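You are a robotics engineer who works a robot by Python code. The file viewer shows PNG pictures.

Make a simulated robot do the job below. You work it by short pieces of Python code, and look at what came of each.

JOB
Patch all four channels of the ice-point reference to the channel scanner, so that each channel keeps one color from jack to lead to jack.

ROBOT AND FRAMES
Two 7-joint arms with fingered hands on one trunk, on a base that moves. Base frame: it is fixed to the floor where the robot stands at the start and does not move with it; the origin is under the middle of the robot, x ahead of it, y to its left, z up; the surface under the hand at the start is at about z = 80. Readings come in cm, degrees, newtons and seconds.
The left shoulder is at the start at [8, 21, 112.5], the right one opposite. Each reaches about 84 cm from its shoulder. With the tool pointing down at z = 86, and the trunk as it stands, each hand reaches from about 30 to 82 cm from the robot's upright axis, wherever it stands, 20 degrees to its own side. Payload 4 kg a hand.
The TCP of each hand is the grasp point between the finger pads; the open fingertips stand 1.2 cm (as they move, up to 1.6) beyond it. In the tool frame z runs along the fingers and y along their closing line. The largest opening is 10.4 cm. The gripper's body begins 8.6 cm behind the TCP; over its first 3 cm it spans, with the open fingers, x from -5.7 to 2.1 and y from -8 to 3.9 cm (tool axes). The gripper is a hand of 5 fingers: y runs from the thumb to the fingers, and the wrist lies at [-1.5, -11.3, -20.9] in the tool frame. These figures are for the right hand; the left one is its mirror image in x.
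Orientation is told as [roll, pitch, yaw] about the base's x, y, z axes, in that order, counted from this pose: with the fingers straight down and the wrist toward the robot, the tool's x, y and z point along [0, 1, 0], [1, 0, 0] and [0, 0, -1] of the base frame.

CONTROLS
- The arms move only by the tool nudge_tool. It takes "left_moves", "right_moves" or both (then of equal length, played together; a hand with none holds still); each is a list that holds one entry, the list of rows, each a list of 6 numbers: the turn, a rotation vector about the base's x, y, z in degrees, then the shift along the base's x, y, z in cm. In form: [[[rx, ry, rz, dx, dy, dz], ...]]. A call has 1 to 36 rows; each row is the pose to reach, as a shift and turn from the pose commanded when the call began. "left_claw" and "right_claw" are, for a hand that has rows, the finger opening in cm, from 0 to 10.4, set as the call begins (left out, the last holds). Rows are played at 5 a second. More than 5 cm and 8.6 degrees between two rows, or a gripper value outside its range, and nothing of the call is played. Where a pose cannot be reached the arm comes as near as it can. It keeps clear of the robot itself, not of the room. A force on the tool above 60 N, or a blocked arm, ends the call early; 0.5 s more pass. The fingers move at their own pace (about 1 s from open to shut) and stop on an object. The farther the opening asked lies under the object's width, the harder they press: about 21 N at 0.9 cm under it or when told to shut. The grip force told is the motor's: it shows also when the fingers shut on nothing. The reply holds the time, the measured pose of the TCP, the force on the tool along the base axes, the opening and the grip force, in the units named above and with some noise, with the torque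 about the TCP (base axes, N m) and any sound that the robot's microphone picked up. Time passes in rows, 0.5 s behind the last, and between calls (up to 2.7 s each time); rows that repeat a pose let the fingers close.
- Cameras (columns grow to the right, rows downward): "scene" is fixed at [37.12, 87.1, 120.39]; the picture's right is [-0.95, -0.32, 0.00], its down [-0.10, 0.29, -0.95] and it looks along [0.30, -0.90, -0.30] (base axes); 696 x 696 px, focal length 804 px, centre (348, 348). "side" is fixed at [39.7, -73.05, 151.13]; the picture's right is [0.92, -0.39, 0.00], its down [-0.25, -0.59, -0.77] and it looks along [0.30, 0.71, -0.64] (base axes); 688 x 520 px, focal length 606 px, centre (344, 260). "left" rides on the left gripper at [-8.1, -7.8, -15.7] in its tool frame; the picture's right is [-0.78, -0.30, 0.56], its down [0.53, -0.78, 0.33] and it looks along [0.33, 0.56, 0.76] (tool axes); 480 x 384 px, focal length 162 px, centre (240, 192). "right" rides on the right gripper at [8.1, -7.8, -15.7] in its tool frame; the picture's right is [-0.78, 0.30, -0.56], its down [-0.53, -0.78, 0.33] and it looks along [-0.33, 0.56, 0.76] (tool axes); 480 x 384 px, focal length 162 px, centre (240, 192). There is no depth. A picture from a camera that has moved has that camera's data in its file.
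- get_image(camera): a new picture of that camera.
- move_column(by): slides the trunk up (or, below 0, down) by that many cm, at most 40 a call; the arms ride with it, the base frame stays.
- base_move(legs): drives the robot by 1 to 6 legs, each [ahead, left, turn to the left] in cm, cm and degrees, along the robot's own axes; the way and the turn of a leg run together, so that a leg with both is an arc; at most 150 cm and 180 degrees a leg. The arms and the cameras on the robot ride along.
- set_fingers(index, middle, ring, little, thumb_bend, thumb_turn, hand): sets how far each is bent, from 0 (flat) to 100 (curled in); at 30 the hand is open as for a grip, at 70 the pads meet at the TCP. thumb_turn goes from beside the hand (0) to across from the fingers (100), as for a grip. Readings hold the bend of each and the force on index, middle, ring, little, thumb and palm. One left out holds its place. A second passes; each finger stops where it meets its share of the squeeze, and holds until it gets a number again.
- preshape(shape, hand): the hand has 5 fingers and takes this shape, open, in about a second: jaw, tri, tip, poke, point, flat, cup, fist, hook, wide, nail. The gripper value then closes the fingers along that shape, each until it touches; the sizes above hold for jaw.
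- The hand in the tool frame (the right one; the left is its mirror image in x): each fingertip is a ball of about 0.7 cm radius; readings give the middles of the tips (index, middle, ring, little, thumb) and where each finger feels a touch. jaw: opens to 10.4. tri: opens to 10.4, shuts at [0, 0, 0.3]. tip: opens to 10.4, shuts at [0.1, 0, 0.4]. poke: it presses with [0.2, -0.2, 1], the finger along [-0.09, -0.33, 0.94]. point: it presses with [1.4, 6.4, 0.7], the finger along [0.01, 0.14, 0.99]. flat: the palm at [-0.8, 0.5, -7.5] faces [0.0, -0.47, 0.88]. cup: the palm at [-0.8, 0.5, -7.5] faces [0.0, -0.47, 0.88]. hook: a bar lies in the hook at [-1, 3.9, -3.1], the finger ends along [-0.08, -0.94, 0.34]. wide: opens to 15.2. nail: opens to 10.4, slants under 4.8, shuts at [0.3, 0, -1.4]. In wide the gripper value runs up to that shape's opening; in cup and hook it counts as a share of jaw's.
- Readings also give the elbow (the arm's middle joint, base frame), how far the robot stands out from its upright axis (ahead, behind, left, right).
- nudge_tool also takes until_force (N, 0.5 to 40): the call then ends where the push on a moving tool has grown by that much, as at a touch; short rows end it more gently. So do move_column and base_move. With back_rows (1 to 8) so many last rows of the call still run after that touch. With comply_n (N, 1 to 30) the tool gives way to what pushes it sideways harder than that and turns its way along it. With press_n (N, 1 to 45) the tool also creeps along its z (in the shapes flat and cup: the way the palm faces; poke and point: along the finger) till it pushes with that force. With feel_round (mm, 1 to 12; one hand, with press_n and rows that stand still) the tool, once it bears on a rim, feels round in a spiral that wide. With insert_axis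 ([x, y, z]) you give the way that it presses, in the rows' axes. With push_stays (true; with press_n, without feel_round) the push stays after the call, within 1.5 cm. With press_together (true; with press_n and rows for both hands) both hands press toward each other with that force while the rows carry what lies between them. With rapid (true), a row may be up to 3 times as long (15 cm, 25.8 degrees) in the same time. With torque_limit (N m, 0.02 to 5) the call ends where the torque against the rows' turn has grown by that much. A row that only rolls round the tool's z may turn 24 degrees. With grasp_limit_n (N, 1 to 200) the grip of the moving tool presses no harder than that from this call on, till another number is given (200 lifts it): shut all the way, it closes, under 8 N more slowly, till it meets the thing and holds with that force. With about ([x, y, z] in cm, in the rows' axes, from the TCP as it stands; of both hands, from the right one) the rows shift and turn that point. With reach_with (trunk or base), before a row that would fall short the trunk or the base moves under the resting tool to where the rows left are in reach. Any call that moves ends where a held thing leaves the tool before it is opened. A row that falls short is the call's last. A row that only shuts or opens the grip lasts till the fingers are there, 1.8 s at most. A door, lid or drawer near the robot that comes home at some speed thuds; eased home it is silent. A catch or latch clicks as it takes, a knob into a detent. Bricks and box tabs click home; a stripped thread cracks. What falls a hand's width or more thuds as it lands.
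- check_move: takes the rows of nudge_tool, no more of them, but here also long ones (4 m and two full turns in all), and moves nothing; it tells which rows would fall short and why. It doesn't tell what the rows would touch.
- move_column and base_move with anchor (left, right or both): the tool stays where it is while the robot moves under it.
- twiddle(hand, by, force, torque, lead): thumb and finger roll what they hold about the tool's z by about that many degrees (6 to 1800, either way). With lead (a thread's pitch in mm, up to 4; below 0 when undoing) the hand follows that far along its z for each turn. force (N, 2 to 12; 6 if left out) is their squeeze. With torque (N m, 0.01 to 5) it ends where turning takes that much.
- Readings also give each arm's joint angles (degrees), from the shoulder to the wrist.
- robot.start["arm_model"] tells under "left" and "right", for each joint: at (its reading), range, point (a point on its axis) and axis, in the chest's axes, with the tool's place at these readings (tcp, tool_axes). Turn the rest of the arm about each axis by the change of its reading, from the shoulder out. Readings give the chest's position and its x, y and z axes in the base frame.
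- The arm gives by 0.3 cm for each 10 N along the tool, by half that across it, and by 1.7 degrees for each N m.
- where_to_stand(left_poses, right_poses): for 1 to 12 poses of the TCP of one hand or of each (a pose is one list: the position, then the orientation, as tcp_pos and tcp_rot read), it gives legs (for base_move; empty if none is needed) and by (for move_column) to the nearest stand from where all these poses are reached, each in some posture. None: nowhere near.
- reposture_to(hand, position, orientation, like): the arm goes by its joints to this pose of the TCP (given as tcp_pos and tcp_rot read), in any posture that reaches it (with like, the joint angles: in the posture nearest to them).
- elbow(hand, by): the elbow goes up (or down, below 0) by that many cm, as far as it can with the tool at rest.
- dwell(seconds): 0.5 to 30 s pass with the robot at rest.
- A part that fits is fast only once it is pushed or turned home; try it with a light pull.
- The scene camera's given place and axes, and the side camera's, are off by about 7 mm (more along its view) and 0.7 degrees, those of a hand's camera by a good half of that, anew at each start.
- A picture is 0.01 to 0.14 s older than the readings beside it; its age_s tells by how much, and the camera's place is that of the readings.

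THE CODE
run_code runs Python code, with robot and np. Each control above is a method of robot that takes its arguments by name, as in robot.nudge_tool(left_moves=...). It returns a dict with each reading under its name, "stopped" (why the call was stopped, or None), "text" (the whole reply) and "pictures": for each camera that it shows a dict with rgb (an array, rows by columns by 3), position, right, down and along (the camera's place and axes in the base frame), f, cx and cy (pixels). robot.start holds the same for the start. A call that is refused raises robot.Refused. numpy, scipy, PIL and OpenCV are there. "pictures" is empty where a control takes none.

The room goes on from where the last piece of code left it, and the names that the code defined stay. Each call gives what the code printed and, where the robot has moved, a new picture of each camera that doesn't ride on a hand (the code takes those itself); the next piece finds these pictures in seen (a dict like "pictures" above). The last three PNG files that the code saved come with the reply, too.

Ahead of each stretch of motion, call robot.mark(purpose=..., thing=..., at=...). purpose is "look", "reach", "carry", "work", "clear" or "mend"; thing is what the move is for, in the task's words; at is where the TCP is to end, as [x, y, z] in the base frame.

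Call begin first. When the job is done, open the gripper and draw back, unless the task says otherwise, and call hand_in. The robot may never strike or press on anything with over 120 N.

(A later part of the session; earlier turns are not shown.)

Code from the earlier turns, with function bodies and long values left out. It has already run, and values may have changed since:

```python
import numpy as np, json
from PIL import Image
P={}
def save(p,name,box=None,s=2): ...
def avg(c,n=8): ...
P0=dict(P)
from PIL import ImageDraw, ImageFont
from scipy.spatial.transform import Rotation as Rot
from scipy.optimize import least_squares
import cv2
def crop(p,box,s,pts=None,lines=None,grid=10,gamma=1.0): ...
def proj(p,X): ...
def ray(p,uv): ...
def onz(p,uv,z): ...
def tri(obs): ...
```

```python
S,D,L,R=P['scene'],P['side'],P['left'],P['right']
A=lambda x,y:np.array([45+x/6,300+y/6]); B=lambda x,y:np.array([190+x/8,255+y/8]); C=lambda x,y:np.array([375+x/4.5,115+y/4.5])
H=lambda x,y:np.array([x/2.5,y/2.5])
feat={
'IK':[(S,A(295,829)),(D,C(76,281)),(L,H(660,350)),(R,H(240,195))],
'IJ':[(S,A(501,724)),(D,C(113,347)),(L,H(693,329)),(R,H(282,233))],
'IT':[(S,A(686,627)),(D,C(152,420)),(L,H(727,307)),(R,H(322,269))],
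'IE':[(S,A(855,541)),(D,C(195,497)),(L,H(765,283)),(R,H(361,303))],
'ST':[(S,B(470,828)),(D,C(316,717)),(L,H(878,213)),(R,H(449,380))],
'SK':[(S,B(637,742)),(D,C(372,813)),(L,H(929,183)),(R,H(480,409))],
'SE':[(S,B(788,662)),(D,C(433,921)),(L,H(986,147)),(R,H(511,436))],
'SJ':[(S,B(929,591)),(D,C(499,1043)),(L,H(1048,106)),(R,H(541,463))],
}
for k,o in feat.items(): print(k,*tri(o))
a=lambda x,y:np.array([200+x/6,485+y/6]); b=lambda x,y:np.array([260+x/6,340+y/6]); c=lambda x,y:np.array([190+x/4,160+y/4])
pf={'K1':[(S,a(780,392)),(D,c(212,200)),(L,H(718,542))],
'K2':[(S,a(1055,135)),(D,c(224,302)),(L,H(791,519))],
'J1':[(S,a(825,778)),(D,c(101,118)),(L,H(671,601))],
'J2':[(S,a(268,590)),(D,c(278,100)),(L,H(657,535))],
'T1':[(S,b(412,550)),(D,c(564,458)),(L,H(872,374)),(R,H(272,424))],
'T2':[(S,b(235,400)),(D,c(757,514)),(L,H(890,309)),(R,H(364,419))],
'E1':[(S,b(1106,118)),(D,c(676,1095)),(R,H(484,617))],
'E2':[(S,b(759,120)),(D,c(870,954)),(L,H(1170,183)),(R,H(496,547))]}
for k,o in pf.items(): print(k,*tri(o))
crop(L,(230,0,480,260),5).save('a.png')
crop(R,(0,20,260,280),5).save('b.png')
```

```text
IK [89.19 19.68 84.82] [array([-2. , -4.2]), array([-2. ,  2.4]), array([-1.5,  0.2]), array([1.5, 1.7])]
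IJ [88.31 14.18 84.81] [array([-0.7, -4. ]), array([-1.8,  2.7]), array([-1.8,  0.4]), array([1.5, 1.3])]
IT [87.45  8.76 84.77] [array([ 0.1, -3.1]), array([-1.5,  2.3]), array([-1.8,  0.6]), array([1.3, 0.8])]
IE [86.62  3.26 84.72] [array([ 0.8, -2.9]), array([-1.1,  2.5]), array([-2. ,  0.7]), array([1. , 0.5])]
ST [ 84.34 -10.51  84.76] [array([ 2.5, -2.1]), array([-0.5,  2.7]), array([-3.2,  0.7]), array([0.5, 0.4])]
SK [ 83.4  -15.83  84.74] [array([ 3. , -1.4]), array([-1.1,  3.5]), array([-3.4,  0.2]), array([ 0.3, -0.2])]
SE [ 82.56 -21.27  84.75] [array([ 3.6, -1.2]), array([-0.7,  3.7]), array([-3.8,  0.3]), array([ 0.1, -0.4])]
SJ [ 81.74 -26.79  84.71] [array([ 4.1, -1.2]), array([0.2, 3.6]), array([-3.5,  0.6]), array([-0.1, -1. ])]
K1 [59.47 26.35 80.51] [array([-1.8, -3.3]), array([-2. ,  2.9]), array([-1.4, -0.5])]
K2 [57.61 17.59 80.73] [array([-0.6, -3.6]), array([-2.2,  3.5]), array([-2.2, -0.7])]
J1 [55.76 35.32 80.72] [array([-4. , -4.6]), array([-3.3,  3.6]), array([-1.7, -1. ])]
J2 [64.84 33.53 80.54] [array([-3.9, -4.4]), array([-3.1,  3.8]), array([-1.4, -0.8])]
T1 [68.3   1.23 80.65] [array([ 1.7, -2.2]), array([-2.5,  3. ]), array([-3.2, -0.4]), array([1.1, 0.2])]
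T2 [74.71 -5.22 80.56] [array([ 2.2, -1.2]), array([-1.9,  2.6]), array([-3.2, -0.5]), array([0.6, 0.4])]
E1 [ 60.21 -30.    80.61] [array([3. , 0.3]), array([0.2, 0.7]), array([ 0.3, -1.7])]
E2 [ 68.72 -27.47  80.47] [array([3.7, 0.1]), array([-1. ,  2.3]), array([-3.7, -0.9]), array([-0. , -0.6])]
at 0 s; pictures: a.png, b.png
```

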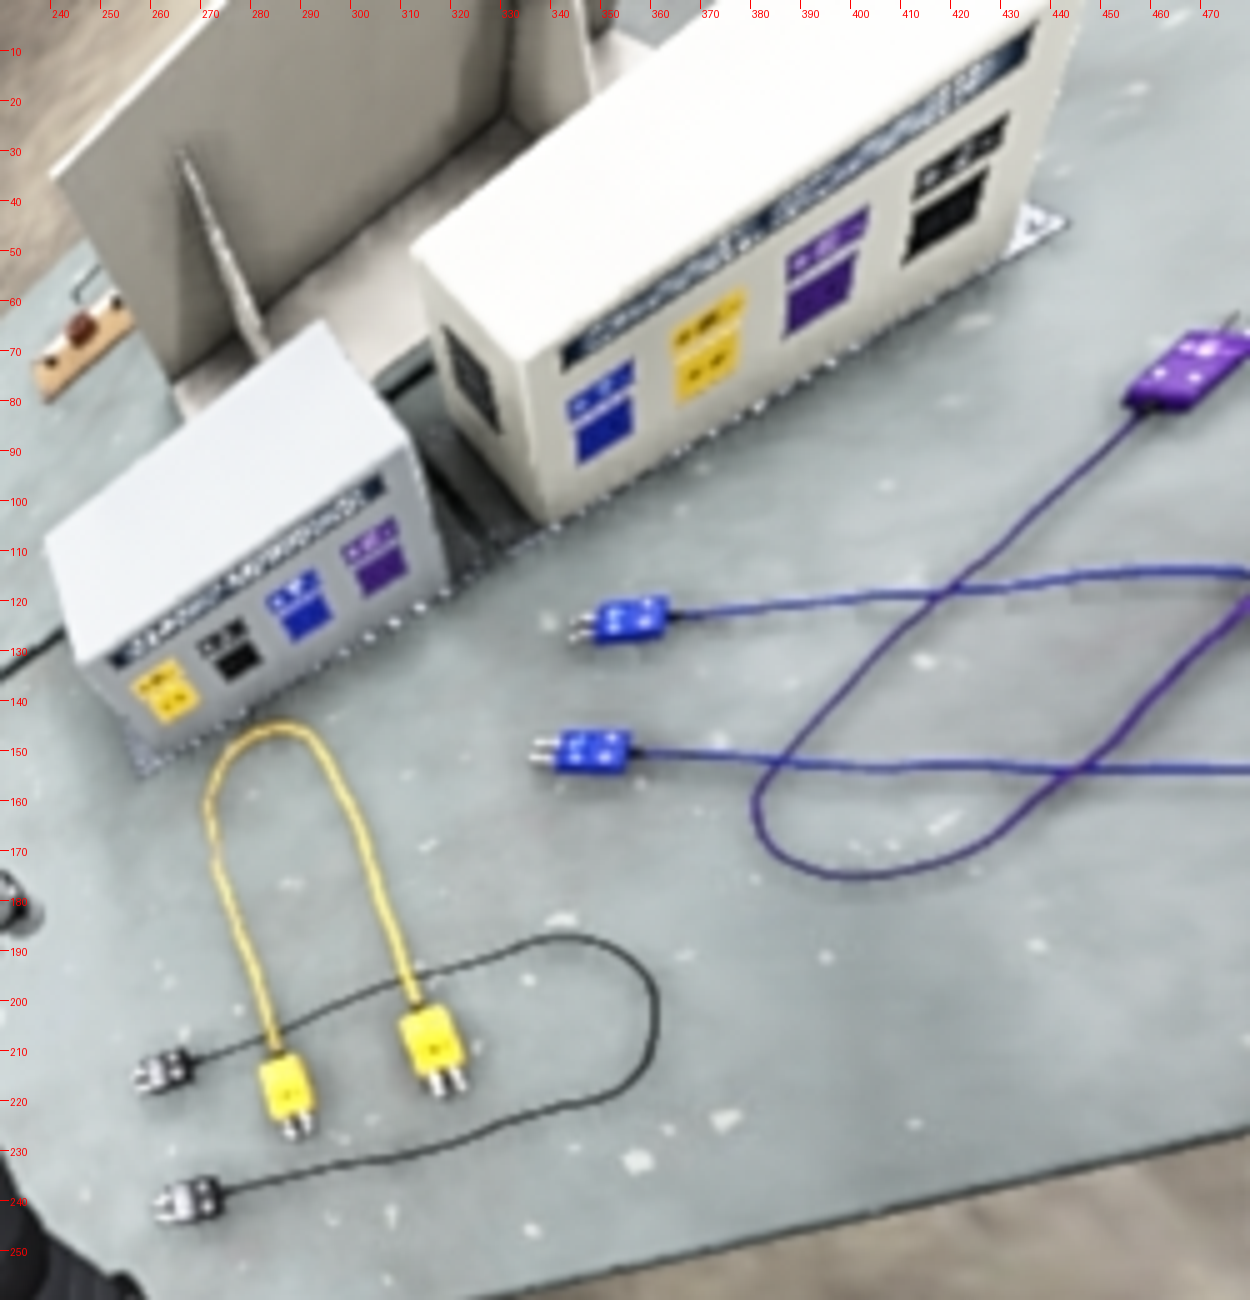

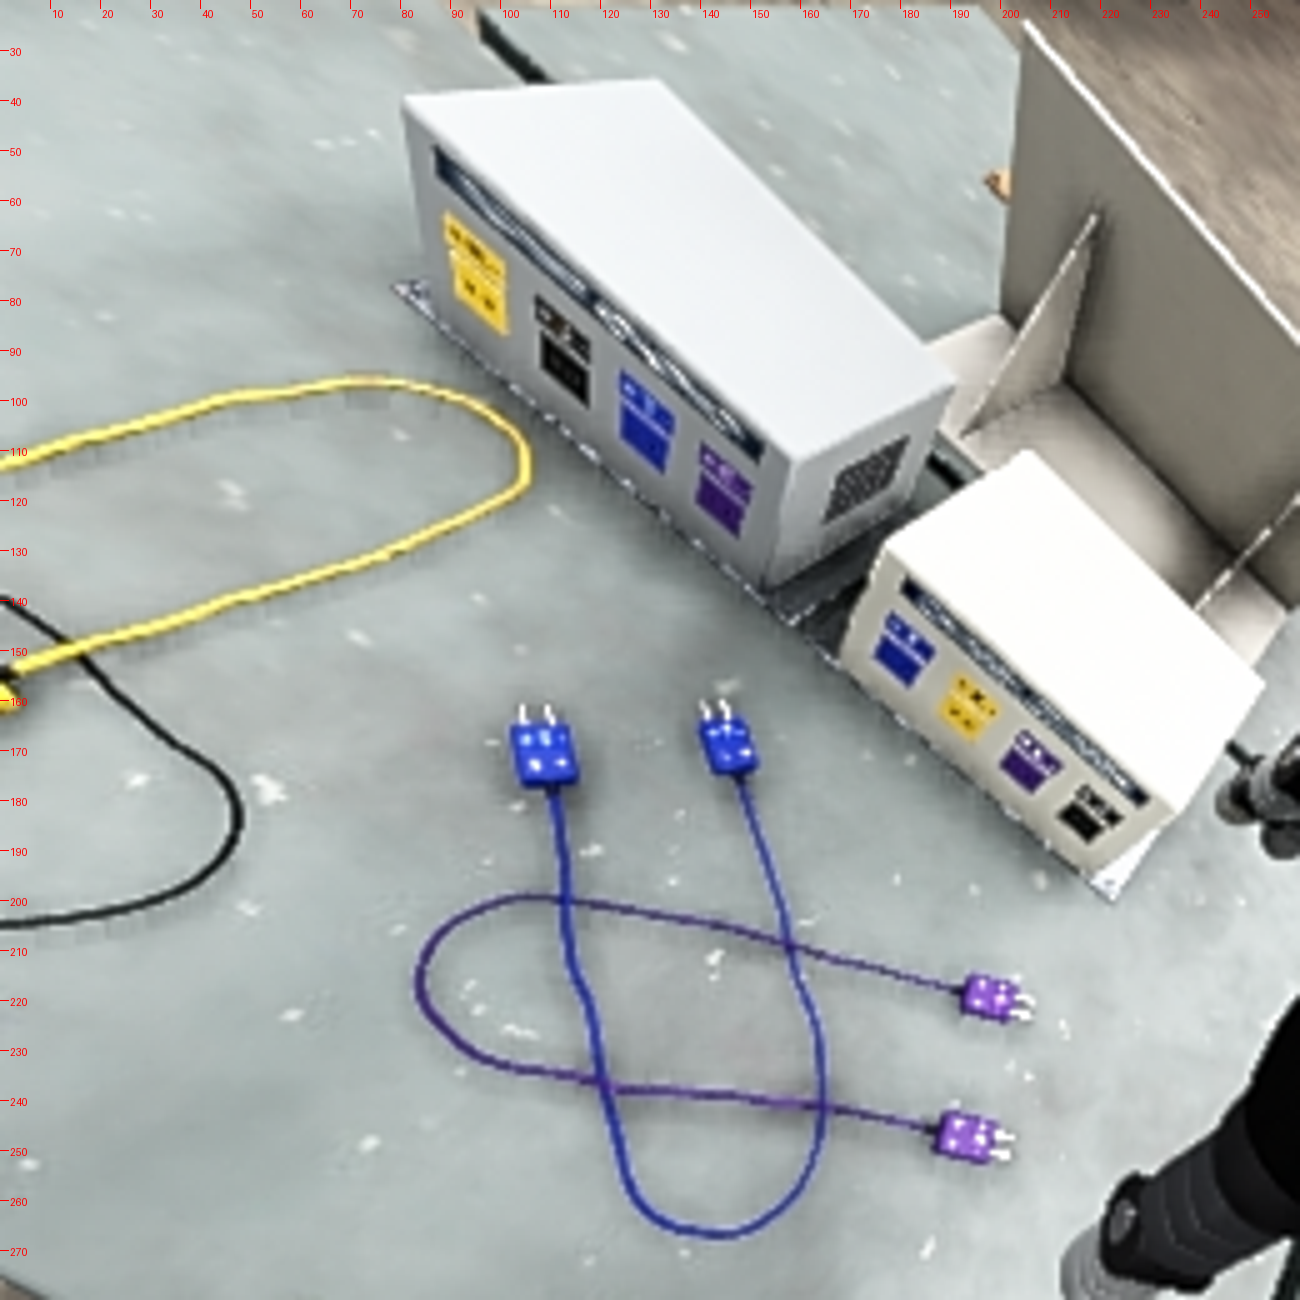

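```python
zt=79.4
print('edge',[onz(D,uv,zt) for uv in [(184,518),(181,440),(171,170)]],[onz(S,uv,zt) for uv in [(418,695),(540,500),(628,350)]])
print('base front',[onz(L,H(*uv),z) for uv in [(980,850),(995,740),(1130,700)] for z in [25,35]])
AM=robot.start['arm_model']
def rotm(ax,deg): return Rot.from_rotvec(np.asarray(ax,float)/np.linalg.norm(ax)*np.radians(deg)).as_matrix()
def fk_chest(h,q,full=False):
    m=AM[h]; Rm=np.eye(3); t=np.zeros(3); pts=[];axs=[]
    for i in range(7):
        a=np.array(m['axis'][i]);p=np.array(m['point'][i])
        pts.append(Rm@p+t); axs.append(Rm@a)
        th=np.radians(q[i]-m['at'][i]); a=a/np.linalg.norm(a)
        K=np.array([[0,-a[2],a[1]],[a[2],0,-a[0]],[-a[1],a[0],0]])
        Ri=np.eye(3)+np.sin(th)*K+(1-np.cos(th))*K@K
        t=Rm@(p-Ri@p)+t; Rm=Rm@Ri
    pos=Rm@np.array(m['tcp'])+t; Rt=Rm@np.array(m['tool_axes']).T
    return (pos,Rt,np.array(pts),np.array(axs)) if full else (pos,Rt)
R0=np.array([[0,1,0],[1,0,0],[0,0,-1.]]).T
def rpy2R(r): return Rot.from_euler('xyz',r,degrees=True).as_matrix()@R0
def R2rpy(M): return Rot.from_matrix(M@R0.T).as_euler('xyz',degrees=True)
st=robot.start
Cp=np.array(st['chest position']);Ca=np.array(st['chest axes']).T
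for h in ['left','right']:
    p,M=fk_chest(h,st[h+'_joint angles'])
    print(h,Cp+Ca@p,R2rpy(Ca@M), st[h+'_tcp_pos'],st[h+'_tcp_rot'])
r=robot.check_move(left_moves=[[[0,0,0,10,0,-30],[0,0,-90,10,0,-30]]])
print(r.keys()); print(r['text'])
print(robot.where_to_stand(left_poses=[[86,14,85,0,0,-99]])['text'])
```

```text
edge [array([ 35.99, -31.71,  79.4 ]), array([ 37.85, -20.58,  79.4 ]), array([49.79, 50.15, 79.4 ])] [array([47.38, 40.95, 79.4 ]), array([42.1 ,  8.92, 79.4 ]), array([ 33.54, -48.23,  79.4 ])]
base front [array([13.75, 23.34, 25.  ]), array([16.25, 22.6 , 35.  ]), array([26.22, 11.63, 25.  ]), array([27.53, 12.  , 35.  ]), array([26.32, -7.33, 25.  ]), array([27.62, -5.16, 35.  ])]
left [ 44.31  24.34 115.58] [ 0.52 -2.96 -0.01] [48.04, 23.98, 114.71] [0.8, -1.2, 0.0]
right [ 51.5  -22.92 118.65] [-0.31 -4.05  0.2 ] [55.3, -23.31, 117.17] [0.0, -2.2, 0.2]
dict_keys(['stopped', 'text', 'every row is in reach', 'left fingertips at the last pose, as now bent (base frame)', 'pictures'])
every row is in reach
left fingertips at the last pose, as now bent (base frame): [[57.2, 18.2, 84.3], [58.9, 18.1, 84.2], [60.5, 18.1, 84.6], [62.1, 18.4, 86.6], [57.8, 29.9, 84.1]]
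legs: [[30.0, 0.0, 0.0], [0.0, 0.0, -15.0]]
by: 0.0
at 0 s; pictures: scene, side
```

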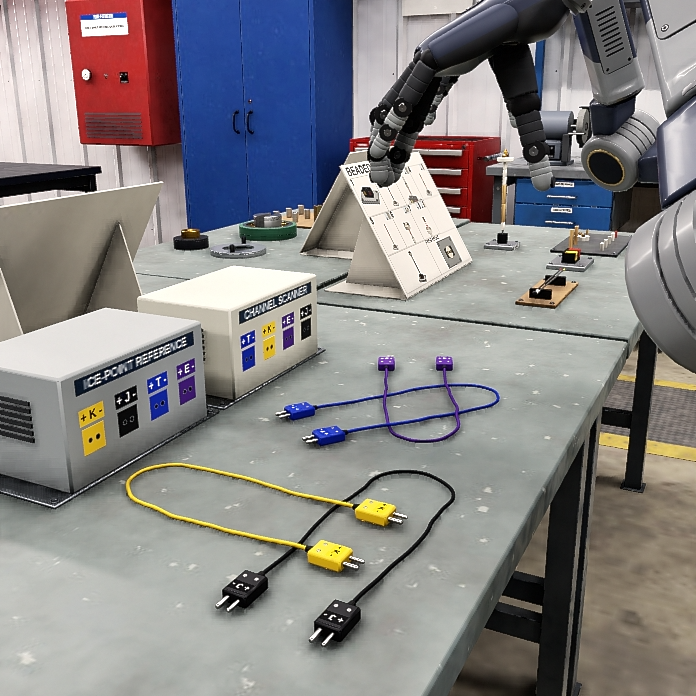

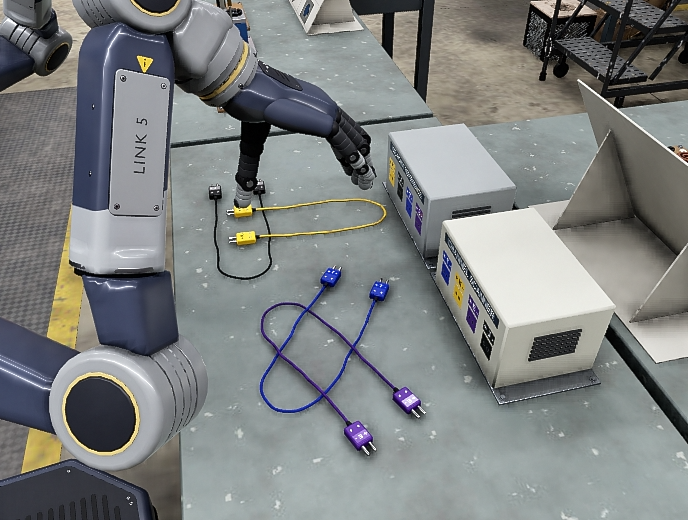

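```python
def fk_body(h,q,full=False):
    p,M,pts,axs=fk_chest(h,q,True)
    p=Cp+Ca@p;M=Ca@M;pts=Cp+pts@Ca.T;axs=axs@Ca.T
    return (p,M,pts,axs) if full else (p,M)
TILT=Ca.copy()
def to_body(pos,M,base,dz=0):
    Rb=rotm([0,0,1],base[2])@TILT
    return Rb.T@(np.asarray(pos)-np.array([base[0],base[1],0.5]))-np.array([0,0,dz]),Rb.T@M
def ik(h,pos,M,q0,iters=60,cen=0.02):
    rg=np.array(AM[h]['range']);q=np.clip(np.array(q0,float),rg[:,0],rg[:,1]);mid=rg.mean(1);hw=(rg[:,1]-rg[:,0])/2
    for it in range(iters):
        p,Mc,pts,axs=fk_body(h,q,True)
        e=np.r_[(pos-p)/20,Rot.from_matrix(M@Mc.T).as_rotvec()]
        J=np.vstack([np.cross(axs,p-pts).T/20,axs.T])
        Ji=J.T@np.linalg.inv(J@J.T+1e-3*np.eye(6))
        g=-((q-mid)/hw)**5*0.3*(it<iters-8)
        dq=Ji@e+(np.eye(7)-Ji@J)@g
        n=np.abs(dq).max()
        if n>0.3:dq*=0.3/n
        q=np.clip(q+np.degrees(dq),rg[:,0],rg[:,1])
    p,Mc=fk_body(h,q)
    err=np.linalg.norm(pos-p)+np.degrees(np.linalg.norm(Rot.from_matrix(M@Mc.T).as_rotvec()))/5
    return q,err,np.minimum(q-rg[:,0],rg[:,1]-q).min()
Z=np.array([0,0,1.])
def dirv(phi): return np.array([np.cos(np.radians(phi)),np.sin(np.radians(phi)),0])
def gripR(h,cfg,phi,t):
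    a=dirv(phi);l=np.cross(Z,a)
    y=l if (h=='right')==(cfg=='A') else -l
    z=a*np.sin(np.radians(t))-Z*np.cos(np.radians(t))
    return np.array([np.cross(y,z),y,z]).T
J0={k:tri(o)[0] for k,o in feat.items()}
rng=np.random.default_rng(0)
def best(h,pos,M,base,dz=0,n=4):
    pb,Mb=to_body(pos,M,base,dz);rg=np.array(AM[h]['range']);res=[]
    for i in range(n):
        q0=st[h+'_joint angles'] if i==0 else rng.uniform(rg[:,0],rg[:,1])*0.7
        res.append(ik(h,pb,Mb,q0,40))
    ok=[r for r in res if r[1]<0.2]
    return max(ok,key=lambda r:r[2]) if ok else min(res,key=lambda r:r[1])
import time;t0=time.time()
for base in [(12,-2,-9),(22,-3.5,-9)]:
  for h,cfg,t in [('right','A',40),('right','B',10),('left','A',40),('left','B',10)]:
    out=[]
    for k in ['IK','IT','ST','SJ']:
        q,e,m=best(h,J0[k]-2.5*dirv(-9),gripR(h,cfg,-9,t),base)
        out.append(f'{k} e{e:.1f} m{m:.0f} {np.round(q).astype(int)}')
    print(base,h,cfg,t,*out,sep='\n    ')
print(time.time()-t0)
```

```text
(12, -2, -9)
    right
    A
    40
    IK e19.3 m0 [ -48   78 -110    2  136  -33  -86]
    IT e0.0 m22 [-45  74  56  24 -23 -41 -93]
    ST e0.0 m60 [ 13  63 -65  62  63 -44 -67]
    SJ e0.0 m60 [ 33  58 -59  67  75 -55 -90]
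(12, -2, -9)
    right
    B
    10
    IK e44.9 m0 [ 107  -59  -54    2  154 -112 -172]
    IT e42.9 m0 [107 -66 -92   2 -17 115 -65]
    ST e23.8 m0 [-45  93 -55   2  18 -88 124]
    SJ e0.0 m25 [ -32   78   65   27 -101  -86  103]
(12, -2, -9)
    left
    A
    40
    IK e0.0 m44 [ 50  74 -78  46 -61  60  55]
    IT e0.0 m54 [  41   59  -56   61   85  -61 -105]
    ST e0.0 m60 [ 24  64 -69  66  72 -45 -75]
    SJ e0.0 m48 [ -2  71 -72  50  64 -37 -56]
(12, -2, -9)
    left
    B
    10
    IK e0.0 m33 [ -11   66   38   43  112   82 -101]
    IT e0.0 m38 [-30  80  79  40  69  74 -90]
    ST e7.4 m0 [-27  88  21   2 122  92 -55]
    SJ e39.9 m0 [-64  93 -73   2  37 -86 121]
(22, -3.5, -9)
    right
    A
    40
    IK e0.0 m22 [ -38   78  -80   24 -125   32  149]
    IT e0.0 m58 [-33  50 -18  60  14 -55 -56]
    ST e0.0 m58 [ 24  55 -73  89  47 -50 -48]
    SJ e0.0 m53 [ 50  48 -67  94  65 -59 -79]
(22, -3.5, -9)
    right
    B
    10
    IK e34.9 m0 [107 -66 -90   2  -2 115 -30]
    IT e42.8 m0 [-57 112 -13   2 -19 -90 148]
    ST e0.0 m17 [-53  76  63  31 -98 -98 117]
    SJ e0.0 m42 [-57  80  88  66  63  73 -89]
(22, -3.5, -9)
    left
    A
    40
    IK e0.0 m40 [  65   52  -56   75   87  -75 -113]
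    IT e0.0 m47 [ 60  49 -65  88  79 -64 -96]
    ST e0.0 m54 [ 37  57 -78  93  57 -48 -56]
    SJ e0.0 m64 [  6  60 -71  78  39 -48 -35]
(22, -3.5, -9)
    left
    B
    10
    IK e0.0 m31 [-28  54  52  78 -70 -84  62]
    IT e0.0 m21 [  22   96 -112   75 -109   94  -33]
    ST e0.0 m20 [-55  69  59  49 -92 -95 103]
    SJ e17.9 m0 [ -56   85  -95    2   66  -99 -172]
2.165041208267212
at 0 s; pictures: none, as the robot has not moved
```

```python
from scipy.ndimage import map_coordinates, gaussian_filter
r=robot.get_image(camera='left'); print(r.keys()); print(r['text'])
# rectify panel from scene
def rect(p,o,u,v,W,Hh,s):
    xs=(np.arange(int((W[1]-W[0])*s))+.5)/s+W[0]; ys=Hh[1]-(np.arange(int((Hh[1]-Hh[0])*s))+.5)/s
    X=o+xs[None,:,None]*u+ys[:,None,None]*v
    uv=proj(p,X)-0.5
    return cv2.remap(np.asarray(p['rgb']).astype(np.float32),uv[...,0].astype(np.float32),uv[...,1].astype(np.float32),cv2.INTER_CUBIC).clip(0,255).astype(np.uint8)
u=dirv(-99)
ims=[rect(p,J0['IK'],u,Z,(-6,24),(-7,8),40) for p in (S,R)]
Image.fromarray(np.vstack(ims)).save('a.png')
ims=[rect(p,np.array([0,0,80.65]),np.array([0,-1,0.]),np.array([1.,0,0]),(-45,40),(45,92),14) for p in (S,D)]
Image.fromarray(np.vstack(ims)).save('b.png')
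```

```text
dict_keys(['stopped', 'text', 'taken', 'pictures'])
taken
at 0 s; pictures: a.png, b.png
```

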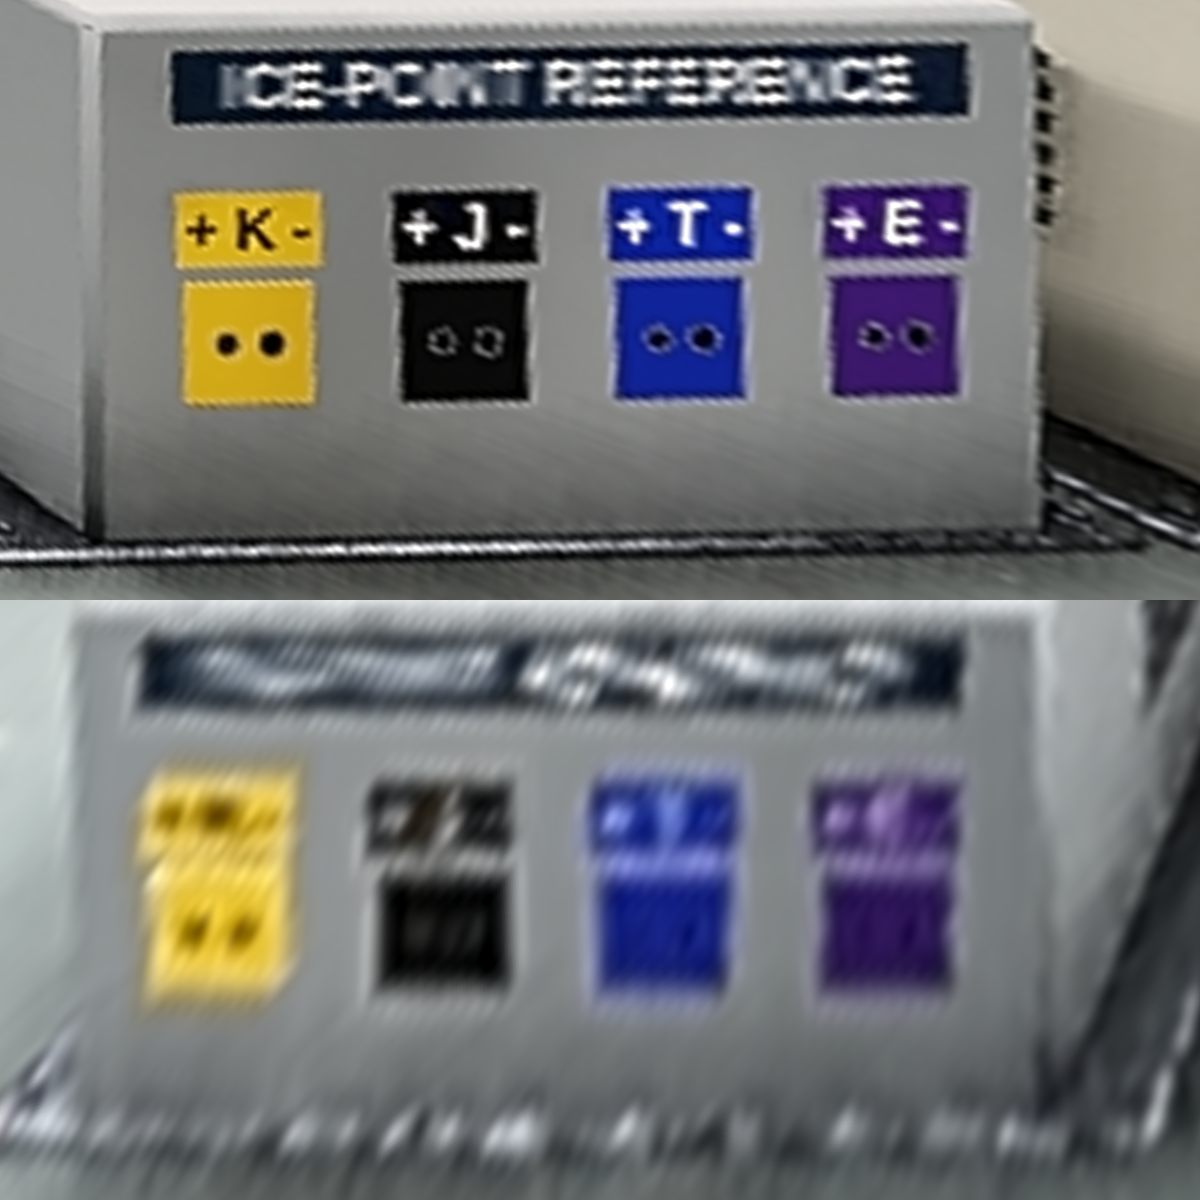

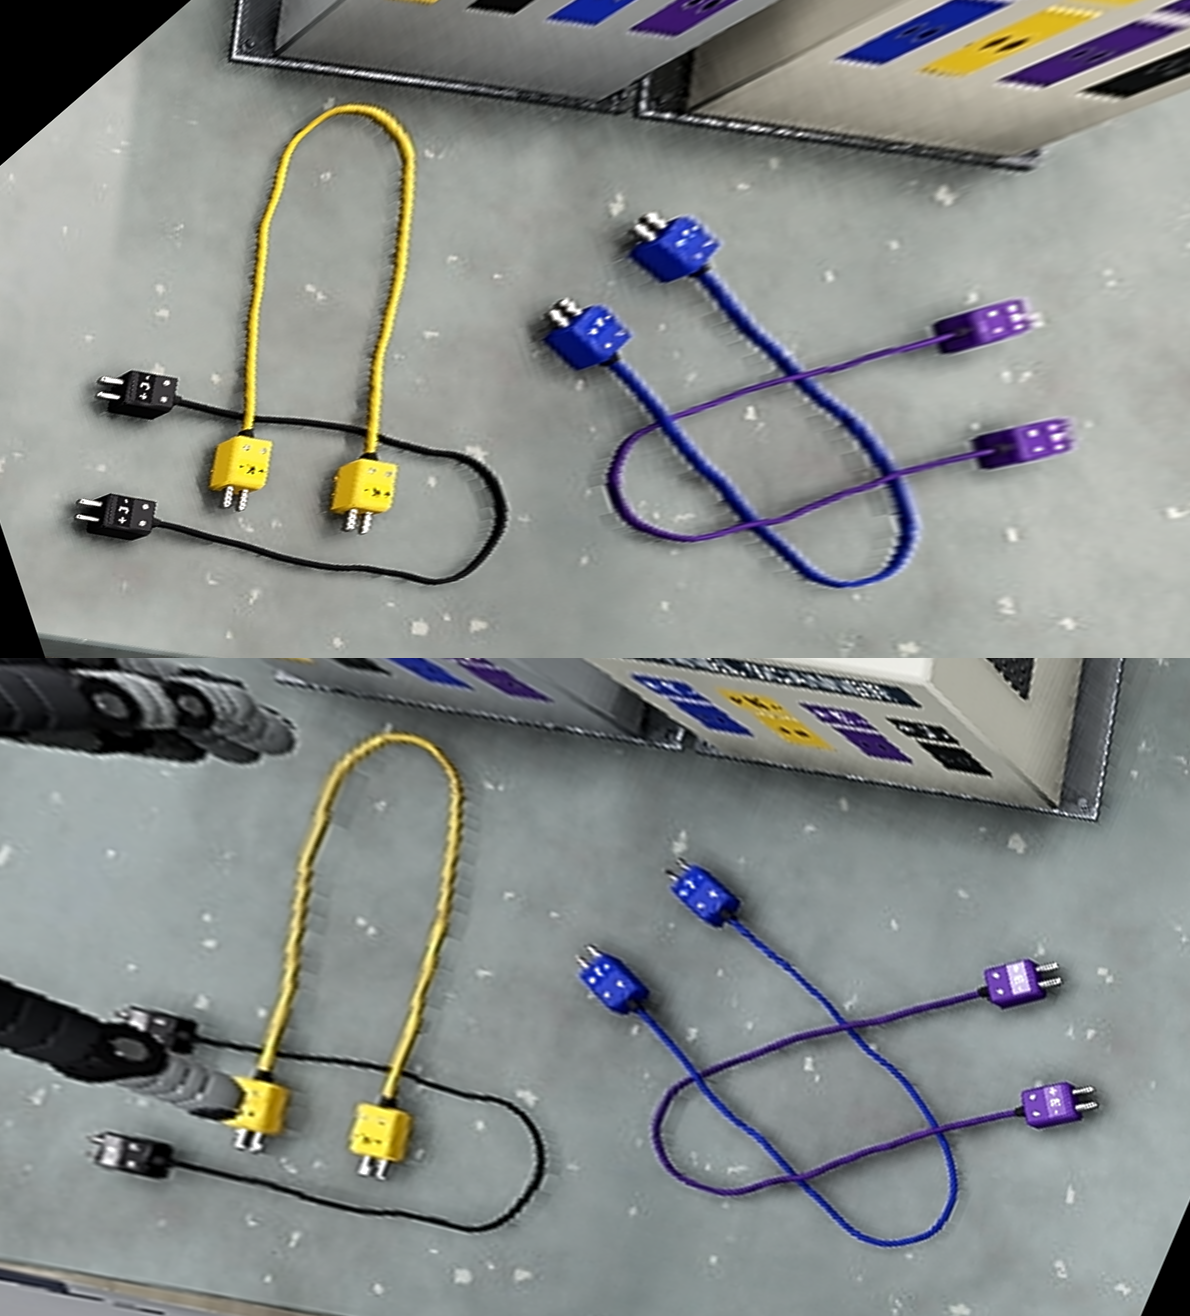

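```python
import copy
from scipy import ndimage as ndi
# ---------- parameters
PAR=dict(scene=np.zeros(6),side=np.zeros(6),left=np.zeros(6),right=np.zeros(6),
         I=np.array([89.19,19.68,-9.0]),S=np.array([84.34,-10.51,-9.0]),zj=np.array([84.78]),zt=np.array([79.4]),
         dims=np.array([5.5,1.65,1.55,1.85,1.9,3.8,10.1,5.5,7.4]))
def cal(p,par=None):
    par=par or PAR
    d=par[p['cam']]; M=np.array([p['right'],p['down'],p['along']]).T
    U,_,Vt=np.linalg.svd(M);M=U@Vt
    pos=p['position']+M@d[:3]; M2=M@Rot.from_rotvec(np.radians(d[3:])).as_matrix()
    e=par.get(p.get('id'))
    if e is not None:
        pos=pos+e[:3]; M2=Rot.from_rotvec(np.radians(e[3:])).as_matrix()@M2
    q=dict(p);q.update(position=pos,right=M2[:,0],down=M2[:,1],along=M2[:,2]);return q
ORD={'I':'KJTE','S':'TKEJ'}
def pan(b,uv,par=None):
    par=par or PAR;x,y,ph=par[b];uv=np.asarray(uv,float)
    return np.array([x,y,par['zj'][0]])+uv[...,:1]*dirv(ph-90)+uv[...,1:2]*Z
def jack(k,par=None):
    par=par or PAR
    return pan(k[0],[ORD[k[0]].index(k[1])*par['dims'][0],0],par)
def rects(par=None):
    s,w,h,lw,l0,l1,nw,n0,n1=(par or PAR)['dims'];o=[]
    for i in range(4):
        o.append((i*s-w,i*s+w,-h,h));o.append((i*s-lw,i*s+lw,l0,l1))
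    o.append((1.5*s-nw,1.5*s+nw,n0,n1));return o
def edges(par=None):
    E=[]
    for (u0,u1,v0,v1) in rects(par):
        E+= [((u0,v0),(u1,v0)),((u1,v0),(u1,v1)),((u1,v1),(u0,v1)),((u0,v1),(u0,v0))]
    return np.array(E)
for c in P0: P0[c]['cam']=c
VIEWS=[P0[c] for c in ['scene','side','left','right']]
def pack(par,keys): return np.concatenate([par[k] for k in keys])
def unpack(x,keys):
    par=dict(PAR);i=0
    for k in keys: n=len(PAR[k]);par[k]=x[i:i+n];i+=n
    return par
SIG=dict(scene=np.array([.5,.5,.9,.5,.5,.5]),side=np.array([.5,.5,.9,.5,.5,.5]),left=np.array([.25,.25,.4,.3,.3,.3]),right=np.array([.25,.25,.4,.3,.3,.3]))
keys=['scene','side','left','right','I','S','zj','zt']
def res0(x):
    par=unpack(x,keys);r=[par[c]/SIG[c] for c in SIG]
    cams={c:cal(P0[c],par) for c in P0}
    for k,o in feat.items():
        for p,uv in o: r.append((proj(cams[p['cam']],jack(k,par))-uv)/0.5)
    for k,o in pf.items():
        Xs=np.array([onz(cams[p['cam']],uv,par['zt'][0]+1.27) for p,uv in o]);X=Xs.mean(0)
        for p,uv in o: r.append((proj(cams[p['cam']],X)-uv)/1.0)
    return np.concatenate(r)
s_=least_squares(res0,pack(PAR,keys));PAR=unpack(s_.x,keys);print(PAR,np.sqrt(np.mean(s_.fun**2)))
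def panel_lines(p):
    return [proj(p,pan(b,e)) for b in 'IS' for e in edges()]
crop(cal(S),(45,260,335,515),4,lines=panel_lines(cal(S))).save('a.png')
crop(cal(L),(230,0,480,160),5,lines=panel_lines(cal(L))).save('b.png')
```

```text
{'scene': array([-0.13, -0.36, -0.29, -0.04,  0.61,  0.74]), 'side': array([ 0.03,  0.41, -0.85, -0.26, -0.35, -0.36]), 'left': array([-0.21,  0.06, -0.05, -0.12,  0.21, -0.26]), 'right': array([-0.03,  0.11,  0.41, -0.21,  0.17, -0.35]), 'I': array([88.52, 19.17, -8.91]), 'S': array([ 83.73, -10.82,  -8.85]), 'zj': array([84.88]), 'zt': array([79.23]), 'dims': array([ 5.5 ,  1.65,  1.55,  1.85,  1.9 ,  3.8 , 10.1 ,  5.5 ,  7.4 ])} 0.5362071795733498
at 0 s; pictures: a.png, b.png
```

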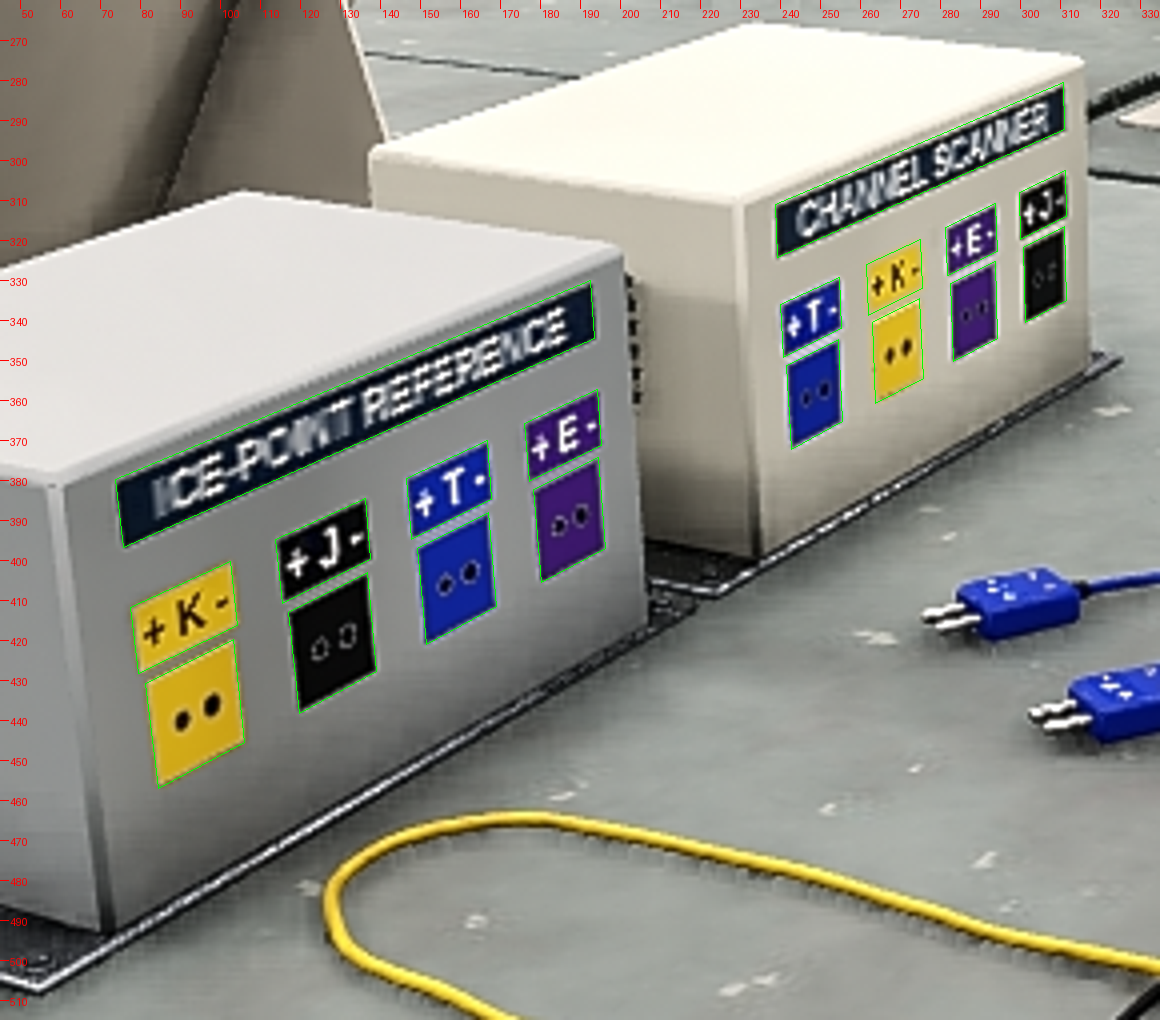

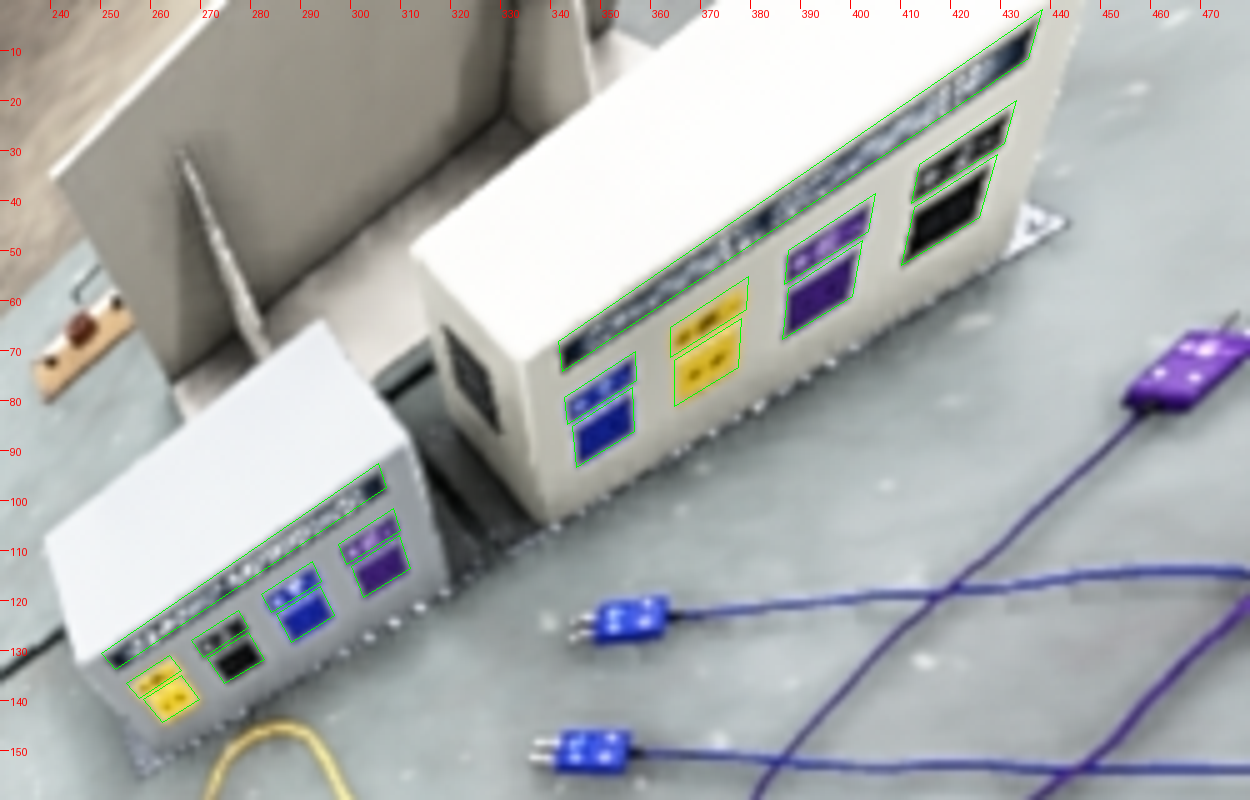

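```python
def samp(img,pts):
    pts=np.asarray(pts)
    return np.stack([map_coordinates(img[...,c],[pts[...,1]-.5,pts[...,0]-.5],order=1,mode='nearest') for c in range(3)],-1)
COL={'K':(225,190,40),'J':(15,15,15),'T':(20,40,175),'E':(80,30,130)}
def meas_edges(p,rng_px=2.0):
    q=cal(p);img=np.asarray(p['rgb'],float);Hh,W=img.shape[:2];out=[]
    E=edges()
    for b in 'IS':
        for ei,e in enumerate(E):
            ri=ei//4
            if ri<8 and ((ri%2==0 and ei%4==2) or (ri%2==1 and ei%4==0)):
                # edges on the narrow gap: only when it is wide in the picture
                g=np.linalg.norm(np.diff(proj(q,pan(b,[[e[0,0],1.55],[e[0,0],1.9]])),axis=0))
                if g<3: continue
            X=pan(b,e)
            if np.any((X-q['position'])@q['along']<3): continue
            if (X[0]-q['position'])@dirv(PAR[b][2])<2: continue
            uv=proj(q,X);ln=np.linalg.norm(uv[1]-uv[0])
            if ln<4: continue
            n=int(np.clip(ln/6,1,6 if ri==8 else 3))
            cen=proj(q,pan(b,E[ri*4:ri*4+4,0].mean(0)))
            for j in range(n):
                ts=0.18+0.64*(j+np.linspace(0,1,7))/n
                pts=proj(q,X[0]+ts[:,None]*(X[1]-X[0]))
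                if pts.min()<5 or pts[:,0].max()>W-5 or pts[:,1].max()>Hh-5: continue
                d=(uv[1]-uv[0])/ln;nn=np.array([d[1],-d[0]])
                if nn@(pts[3]-cen)<0: nn=-nn
                ss=np.arange(-rng_px-1,rng_px+1.01,0.25)
                pr=samp(img,pts[:,None,:]+ss[None,:,None]*nn).mean(0)
                pr=ndi.gaussian_filter1d(pr,2,axis=0,mode='nearest')
                col=COL[ORD[b][ri//2]] if ri<8 else (20,35,60)
                isK=ri<8 and ORD[b][ri//2]=='K'
                v=np.array([-.5,-.5,1]) if isK else np.array([.5,.5,0])
                f=pr@v; g=np.gradient(f)*4
                i=np.argmax(g[4:-4])+4
                if g[i]<14 or i in(4,len(g)-5): continue
                ins=pr[max(i-6,0)];outs=pr[min(i+6,len(g)-1)]
                if np.linalg.norm(ins-np.array(col))>(110 if isK else 95): continue
                if np.ptp(outs)>60 or outs.mean()<85: continue
                off=ss[i]+0.25*0.5*(g[i-1]-g[i+1])/(g[i-1]-2*g[i]+g[i+1])
                out.append((b=='S',ei,ts[3],*(pts[3]+off*nn),*nn,isK))
    return np.array(out,float).reshape(-1,8)
def specks(p):
    q=cal(p);img=np.asarray(p['rgb'],float);g=img.min(-1)
    bg=cv2.medianBlur(g.astype(np.uint8),15).astype(float);d=ndi.gaussian_filter(g-bg,0.6)
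    sat=ndi.maximum_filter(np.ptp(img,axis=-1),9);dark=ndi.minimum_filter(g-bg,9)
    lab,n=ndi.label(d>11);o=[]
    for i,sl in enumerate(ndi.find_objects(lab)):
        m=lab[sl]==i+1
        if m.sum()<3 or d[sl][m].max()<17 or sat[sl][m].max()>45 or dark[sl][m].min()<-28 or bg[sl][m].mean()<90: continue
        w=d[sl]*m;yy,xx=np.mgrid[sl];uv=np.array([(xx*w).sum(),(yy*w).sum()])/w.sum()+.5
        if ray(q,uv)[2]>-0.2 or uv.min()<5 or uv[0]>g.shape[1]-5 or uv[1]>g.shape[0]-5: continue
        X=onz(q,uv,PAR['zt'][0]);a=(X-jack('IK'))@dirv(-9)
        if not(-42<a<-1.5 and abs(X[1])<48): continue
        o.append((*uv,*X[:2]))
    return np.array(o).reshape(-1,4)
for c in ['scene','side','left','right']:
    PAR['b'+c]=np.zeros(2)
def prep(p,rng_px=2.0):
    p['E']=meas_edges(p,rng_px);p['sp']=specks(p)
def match_specks(views,tol=0.4):
    G=[]
    for vi,p in enumerate(views):
        q=cal(p)
        for s in p['sp']:
            X=onz(q,s[:2],PAR['zt'][0])[:2];best_=None
            for g in G:
                if np.linalg.norm(g['X']-X)<tol and all(v!=vi for v,_ in g['o']): best_=g;break
            if best_: best_['o'].append((vi,s[:2]))
            else: G.append(dict(X=X,o=[(vi,s[:2])]))
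    return [g for g in G if len(g['o'])>1]
def onz_v(q,uv,z):
    d=q['along']+np.outer((uv[:,0]-q['cx'])/q['f'],q['right'])+np.outer((uv[:,1]-q['cy'])/q['f'],q['down'])
    t=(z-q['position'][2])/d[:,2];return q['position']+d*t[:,None],t
EXTRA=[]
def BA(views,tol=0.4,verbose=True):
    global PAR
    G=match_specks(views,tol)
    gi=np.array([i for i,g in enumerate(G) for _ in g['o']]);vi=np.array([v for g in G for v,_ in g['o']]);uvs=np.array([u for g in G for _,u in g['o']])
    keys=['scene','side','left','right','I','S','zj','zt','dims']+['b'+c for c in SIG]
    for p in views:
        if p.get('id'):
            PAR.setdefault(p['id'],np.zeros(6));keys.append(p['id'])
    d0=np.array([5.5,1.65,1.55,1.85,1.9,3.8,10.1,5.5,7.4]);ds=np.array([.02,.1,.1,.1,.1,.1,.2,.2,.2])
    def res(x,parts=False):
        par=unpack(x,keys);r=[par[c]/SIG[c] for c in SIG]+[(par['dims']-d0)/ds]+[par['b'+c]/0.3 for c in SIG]
        r+=[par[p['id']]/p.get('sig',np.array([.04,.04,.04,.06,.06,.06])) for p in views if p.get('id')]
        r+=[np.atleast_1d(f(par)) for f in EXTRA]
        pri=np.concatenate(r)
        E=edges(par);cams=[cal(p,par) for p in views];re=[]
        for p,q in zip(views,cams):
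            m=p['E']
            if len(m)==0: re.append(np.zeros(0));continue
            e=E[m[:,1].astype(int)];uv=e[:,0]+m[:,2:3]*(e[:,1]-e[:,0])
            X=np.where(m[:,:1]>0,pan('S',uv,par),pan('I',uv,par))
            re.append(((proj(q,X)-m[:,3:5])*m[:,5:7]).sum(1)+par['b'+p['cam']][m[:,7].astype(int)])
        Xs=np.zeros((len(gi),3));w=np.zeros(len(gi))
        for k,q in enumerate(cams):
            s=vi==k
            if s.any():
                Xs[s],t=onz_v(q,uvs[s],par['zt'][0]); w[s]=(q['f']/t)**2*np.abs(q['position'][2]-80)/np.linalg.norm(Xs[s]-q['position'],axis=1)
        Xm=np.stack([np.bincount(gi,w*Xs[:,c]) for c in range(3)],1)/np.bincount(gi,w)[:,None]
        rs=np.zeros((len(gi),2))
        for k,q in enumerate(cams):
            s=vi==k
            if s.any(): rs[s]=proj(q,Xm[gi[s]])-uvs[s]
        if parts: return re,rs
        d=np.concatenate([np.concatenate(re)/0.3,rs.ravel()/0.4])
        d=np.sign(d)*np.sqrt(4*np.log1p(d*d/4))
        return np.concatenate([pri,d])
    s=least_squares(res,pack(PAR,keys),x_scale=0.1,max_nfev=25);PAR=unpack(s.x,keys)
    re,rs=res(s.x,True)
    if verbose:
        cov=np.linalg.pinv(s.jac.T@s.jac);sd=unpack(np.sqrt(np.diag(cov)),keys)
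        for k in keys[:13]: print(k,PAR[k],'+-',sd[k])
        for i,p in enumerate(views): print(p['cam'],p.get('id'),len(re[i]),'edge med %.2f'%(np.median(np.abs(re[i])) if len(re[i]) else 0),(vi==i).sum(),'speck med %.2f'%(np.median(np.abs(rs[vi==i])) if (vi==i).any() else 0),PAR.get(p.get('id'),''))
P0['left']['id']='v0l';P0['right']['id']='v0r'
for it in range(3):
    for p in VIEWS: prep(p)
    BA(VIEWS,0.5,it==2)
crop(cal(L),(230,0,480,260),5,lines=panel_lines(cal(L)),pts=np.r_[L['E'][:,3:5],L['sp'][:,:2]]).save('b.png')
```

```text
scene [-0.43 -0.15 -0.44  0.03  0.76  0.71] +- [0.3  0.23 0.32 0.03 0.14 0.06]
side [ 0.61  0.53 -0.3  -0.17 -0.69 -0.07] +- [0.29 0.23 0.3  0.05 0.12 0.11]
left [-0.38  0.2  -0.36 -0.05 -0.   -0.12] +- [0.19 0.2  0.23 0.16 0.14 0.14]
right [ 0.06  0.27  0.53 -0.08 -0.16 -0.08] +- [0.19 0.19 0.23 0.14 0.15 0.13]
I [88.49 19.34 -9.05] +- [0.25 0.23 0.16]
S [ 83.7  -10.7   -9.04] +- [0.24 0.22 0.16]
zj [84.84] +- [0.25]
zt [79.27] +- [0.26]
dims [ 5.48  1.61  1.49  1.84  1.94  3.74 10.13  5.48  7.29] +- [0.02 0.02 0.06 0.02 0.06 0.06 0.04 0.06 0.06]
bscene [-0.06 -0.03] +- [0.08 0.1 ]
bside [-0.01  0.1 ] +- [0.05 0.08]
bleft [-0.26 -0.13] +- [0.07 0.09]
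bright [-0.09  0.04] +- [0.06 0.09]
scene None 145 edge med 0.05 43 speck med 0.07 
side None 86 edge med 0.11 45 speck med 0.06 
left v0l 53 edge med 0.07 16 speck med 0.07 [-0.    0.01  0.01 -0.   -0.    0.  ]
right v0r 47 edge med 0.08 28 speck med 0.07 [-0.   -0.01 -0.01  0.    0.01  0.  ]
at 0 s; pictures: b.png
```

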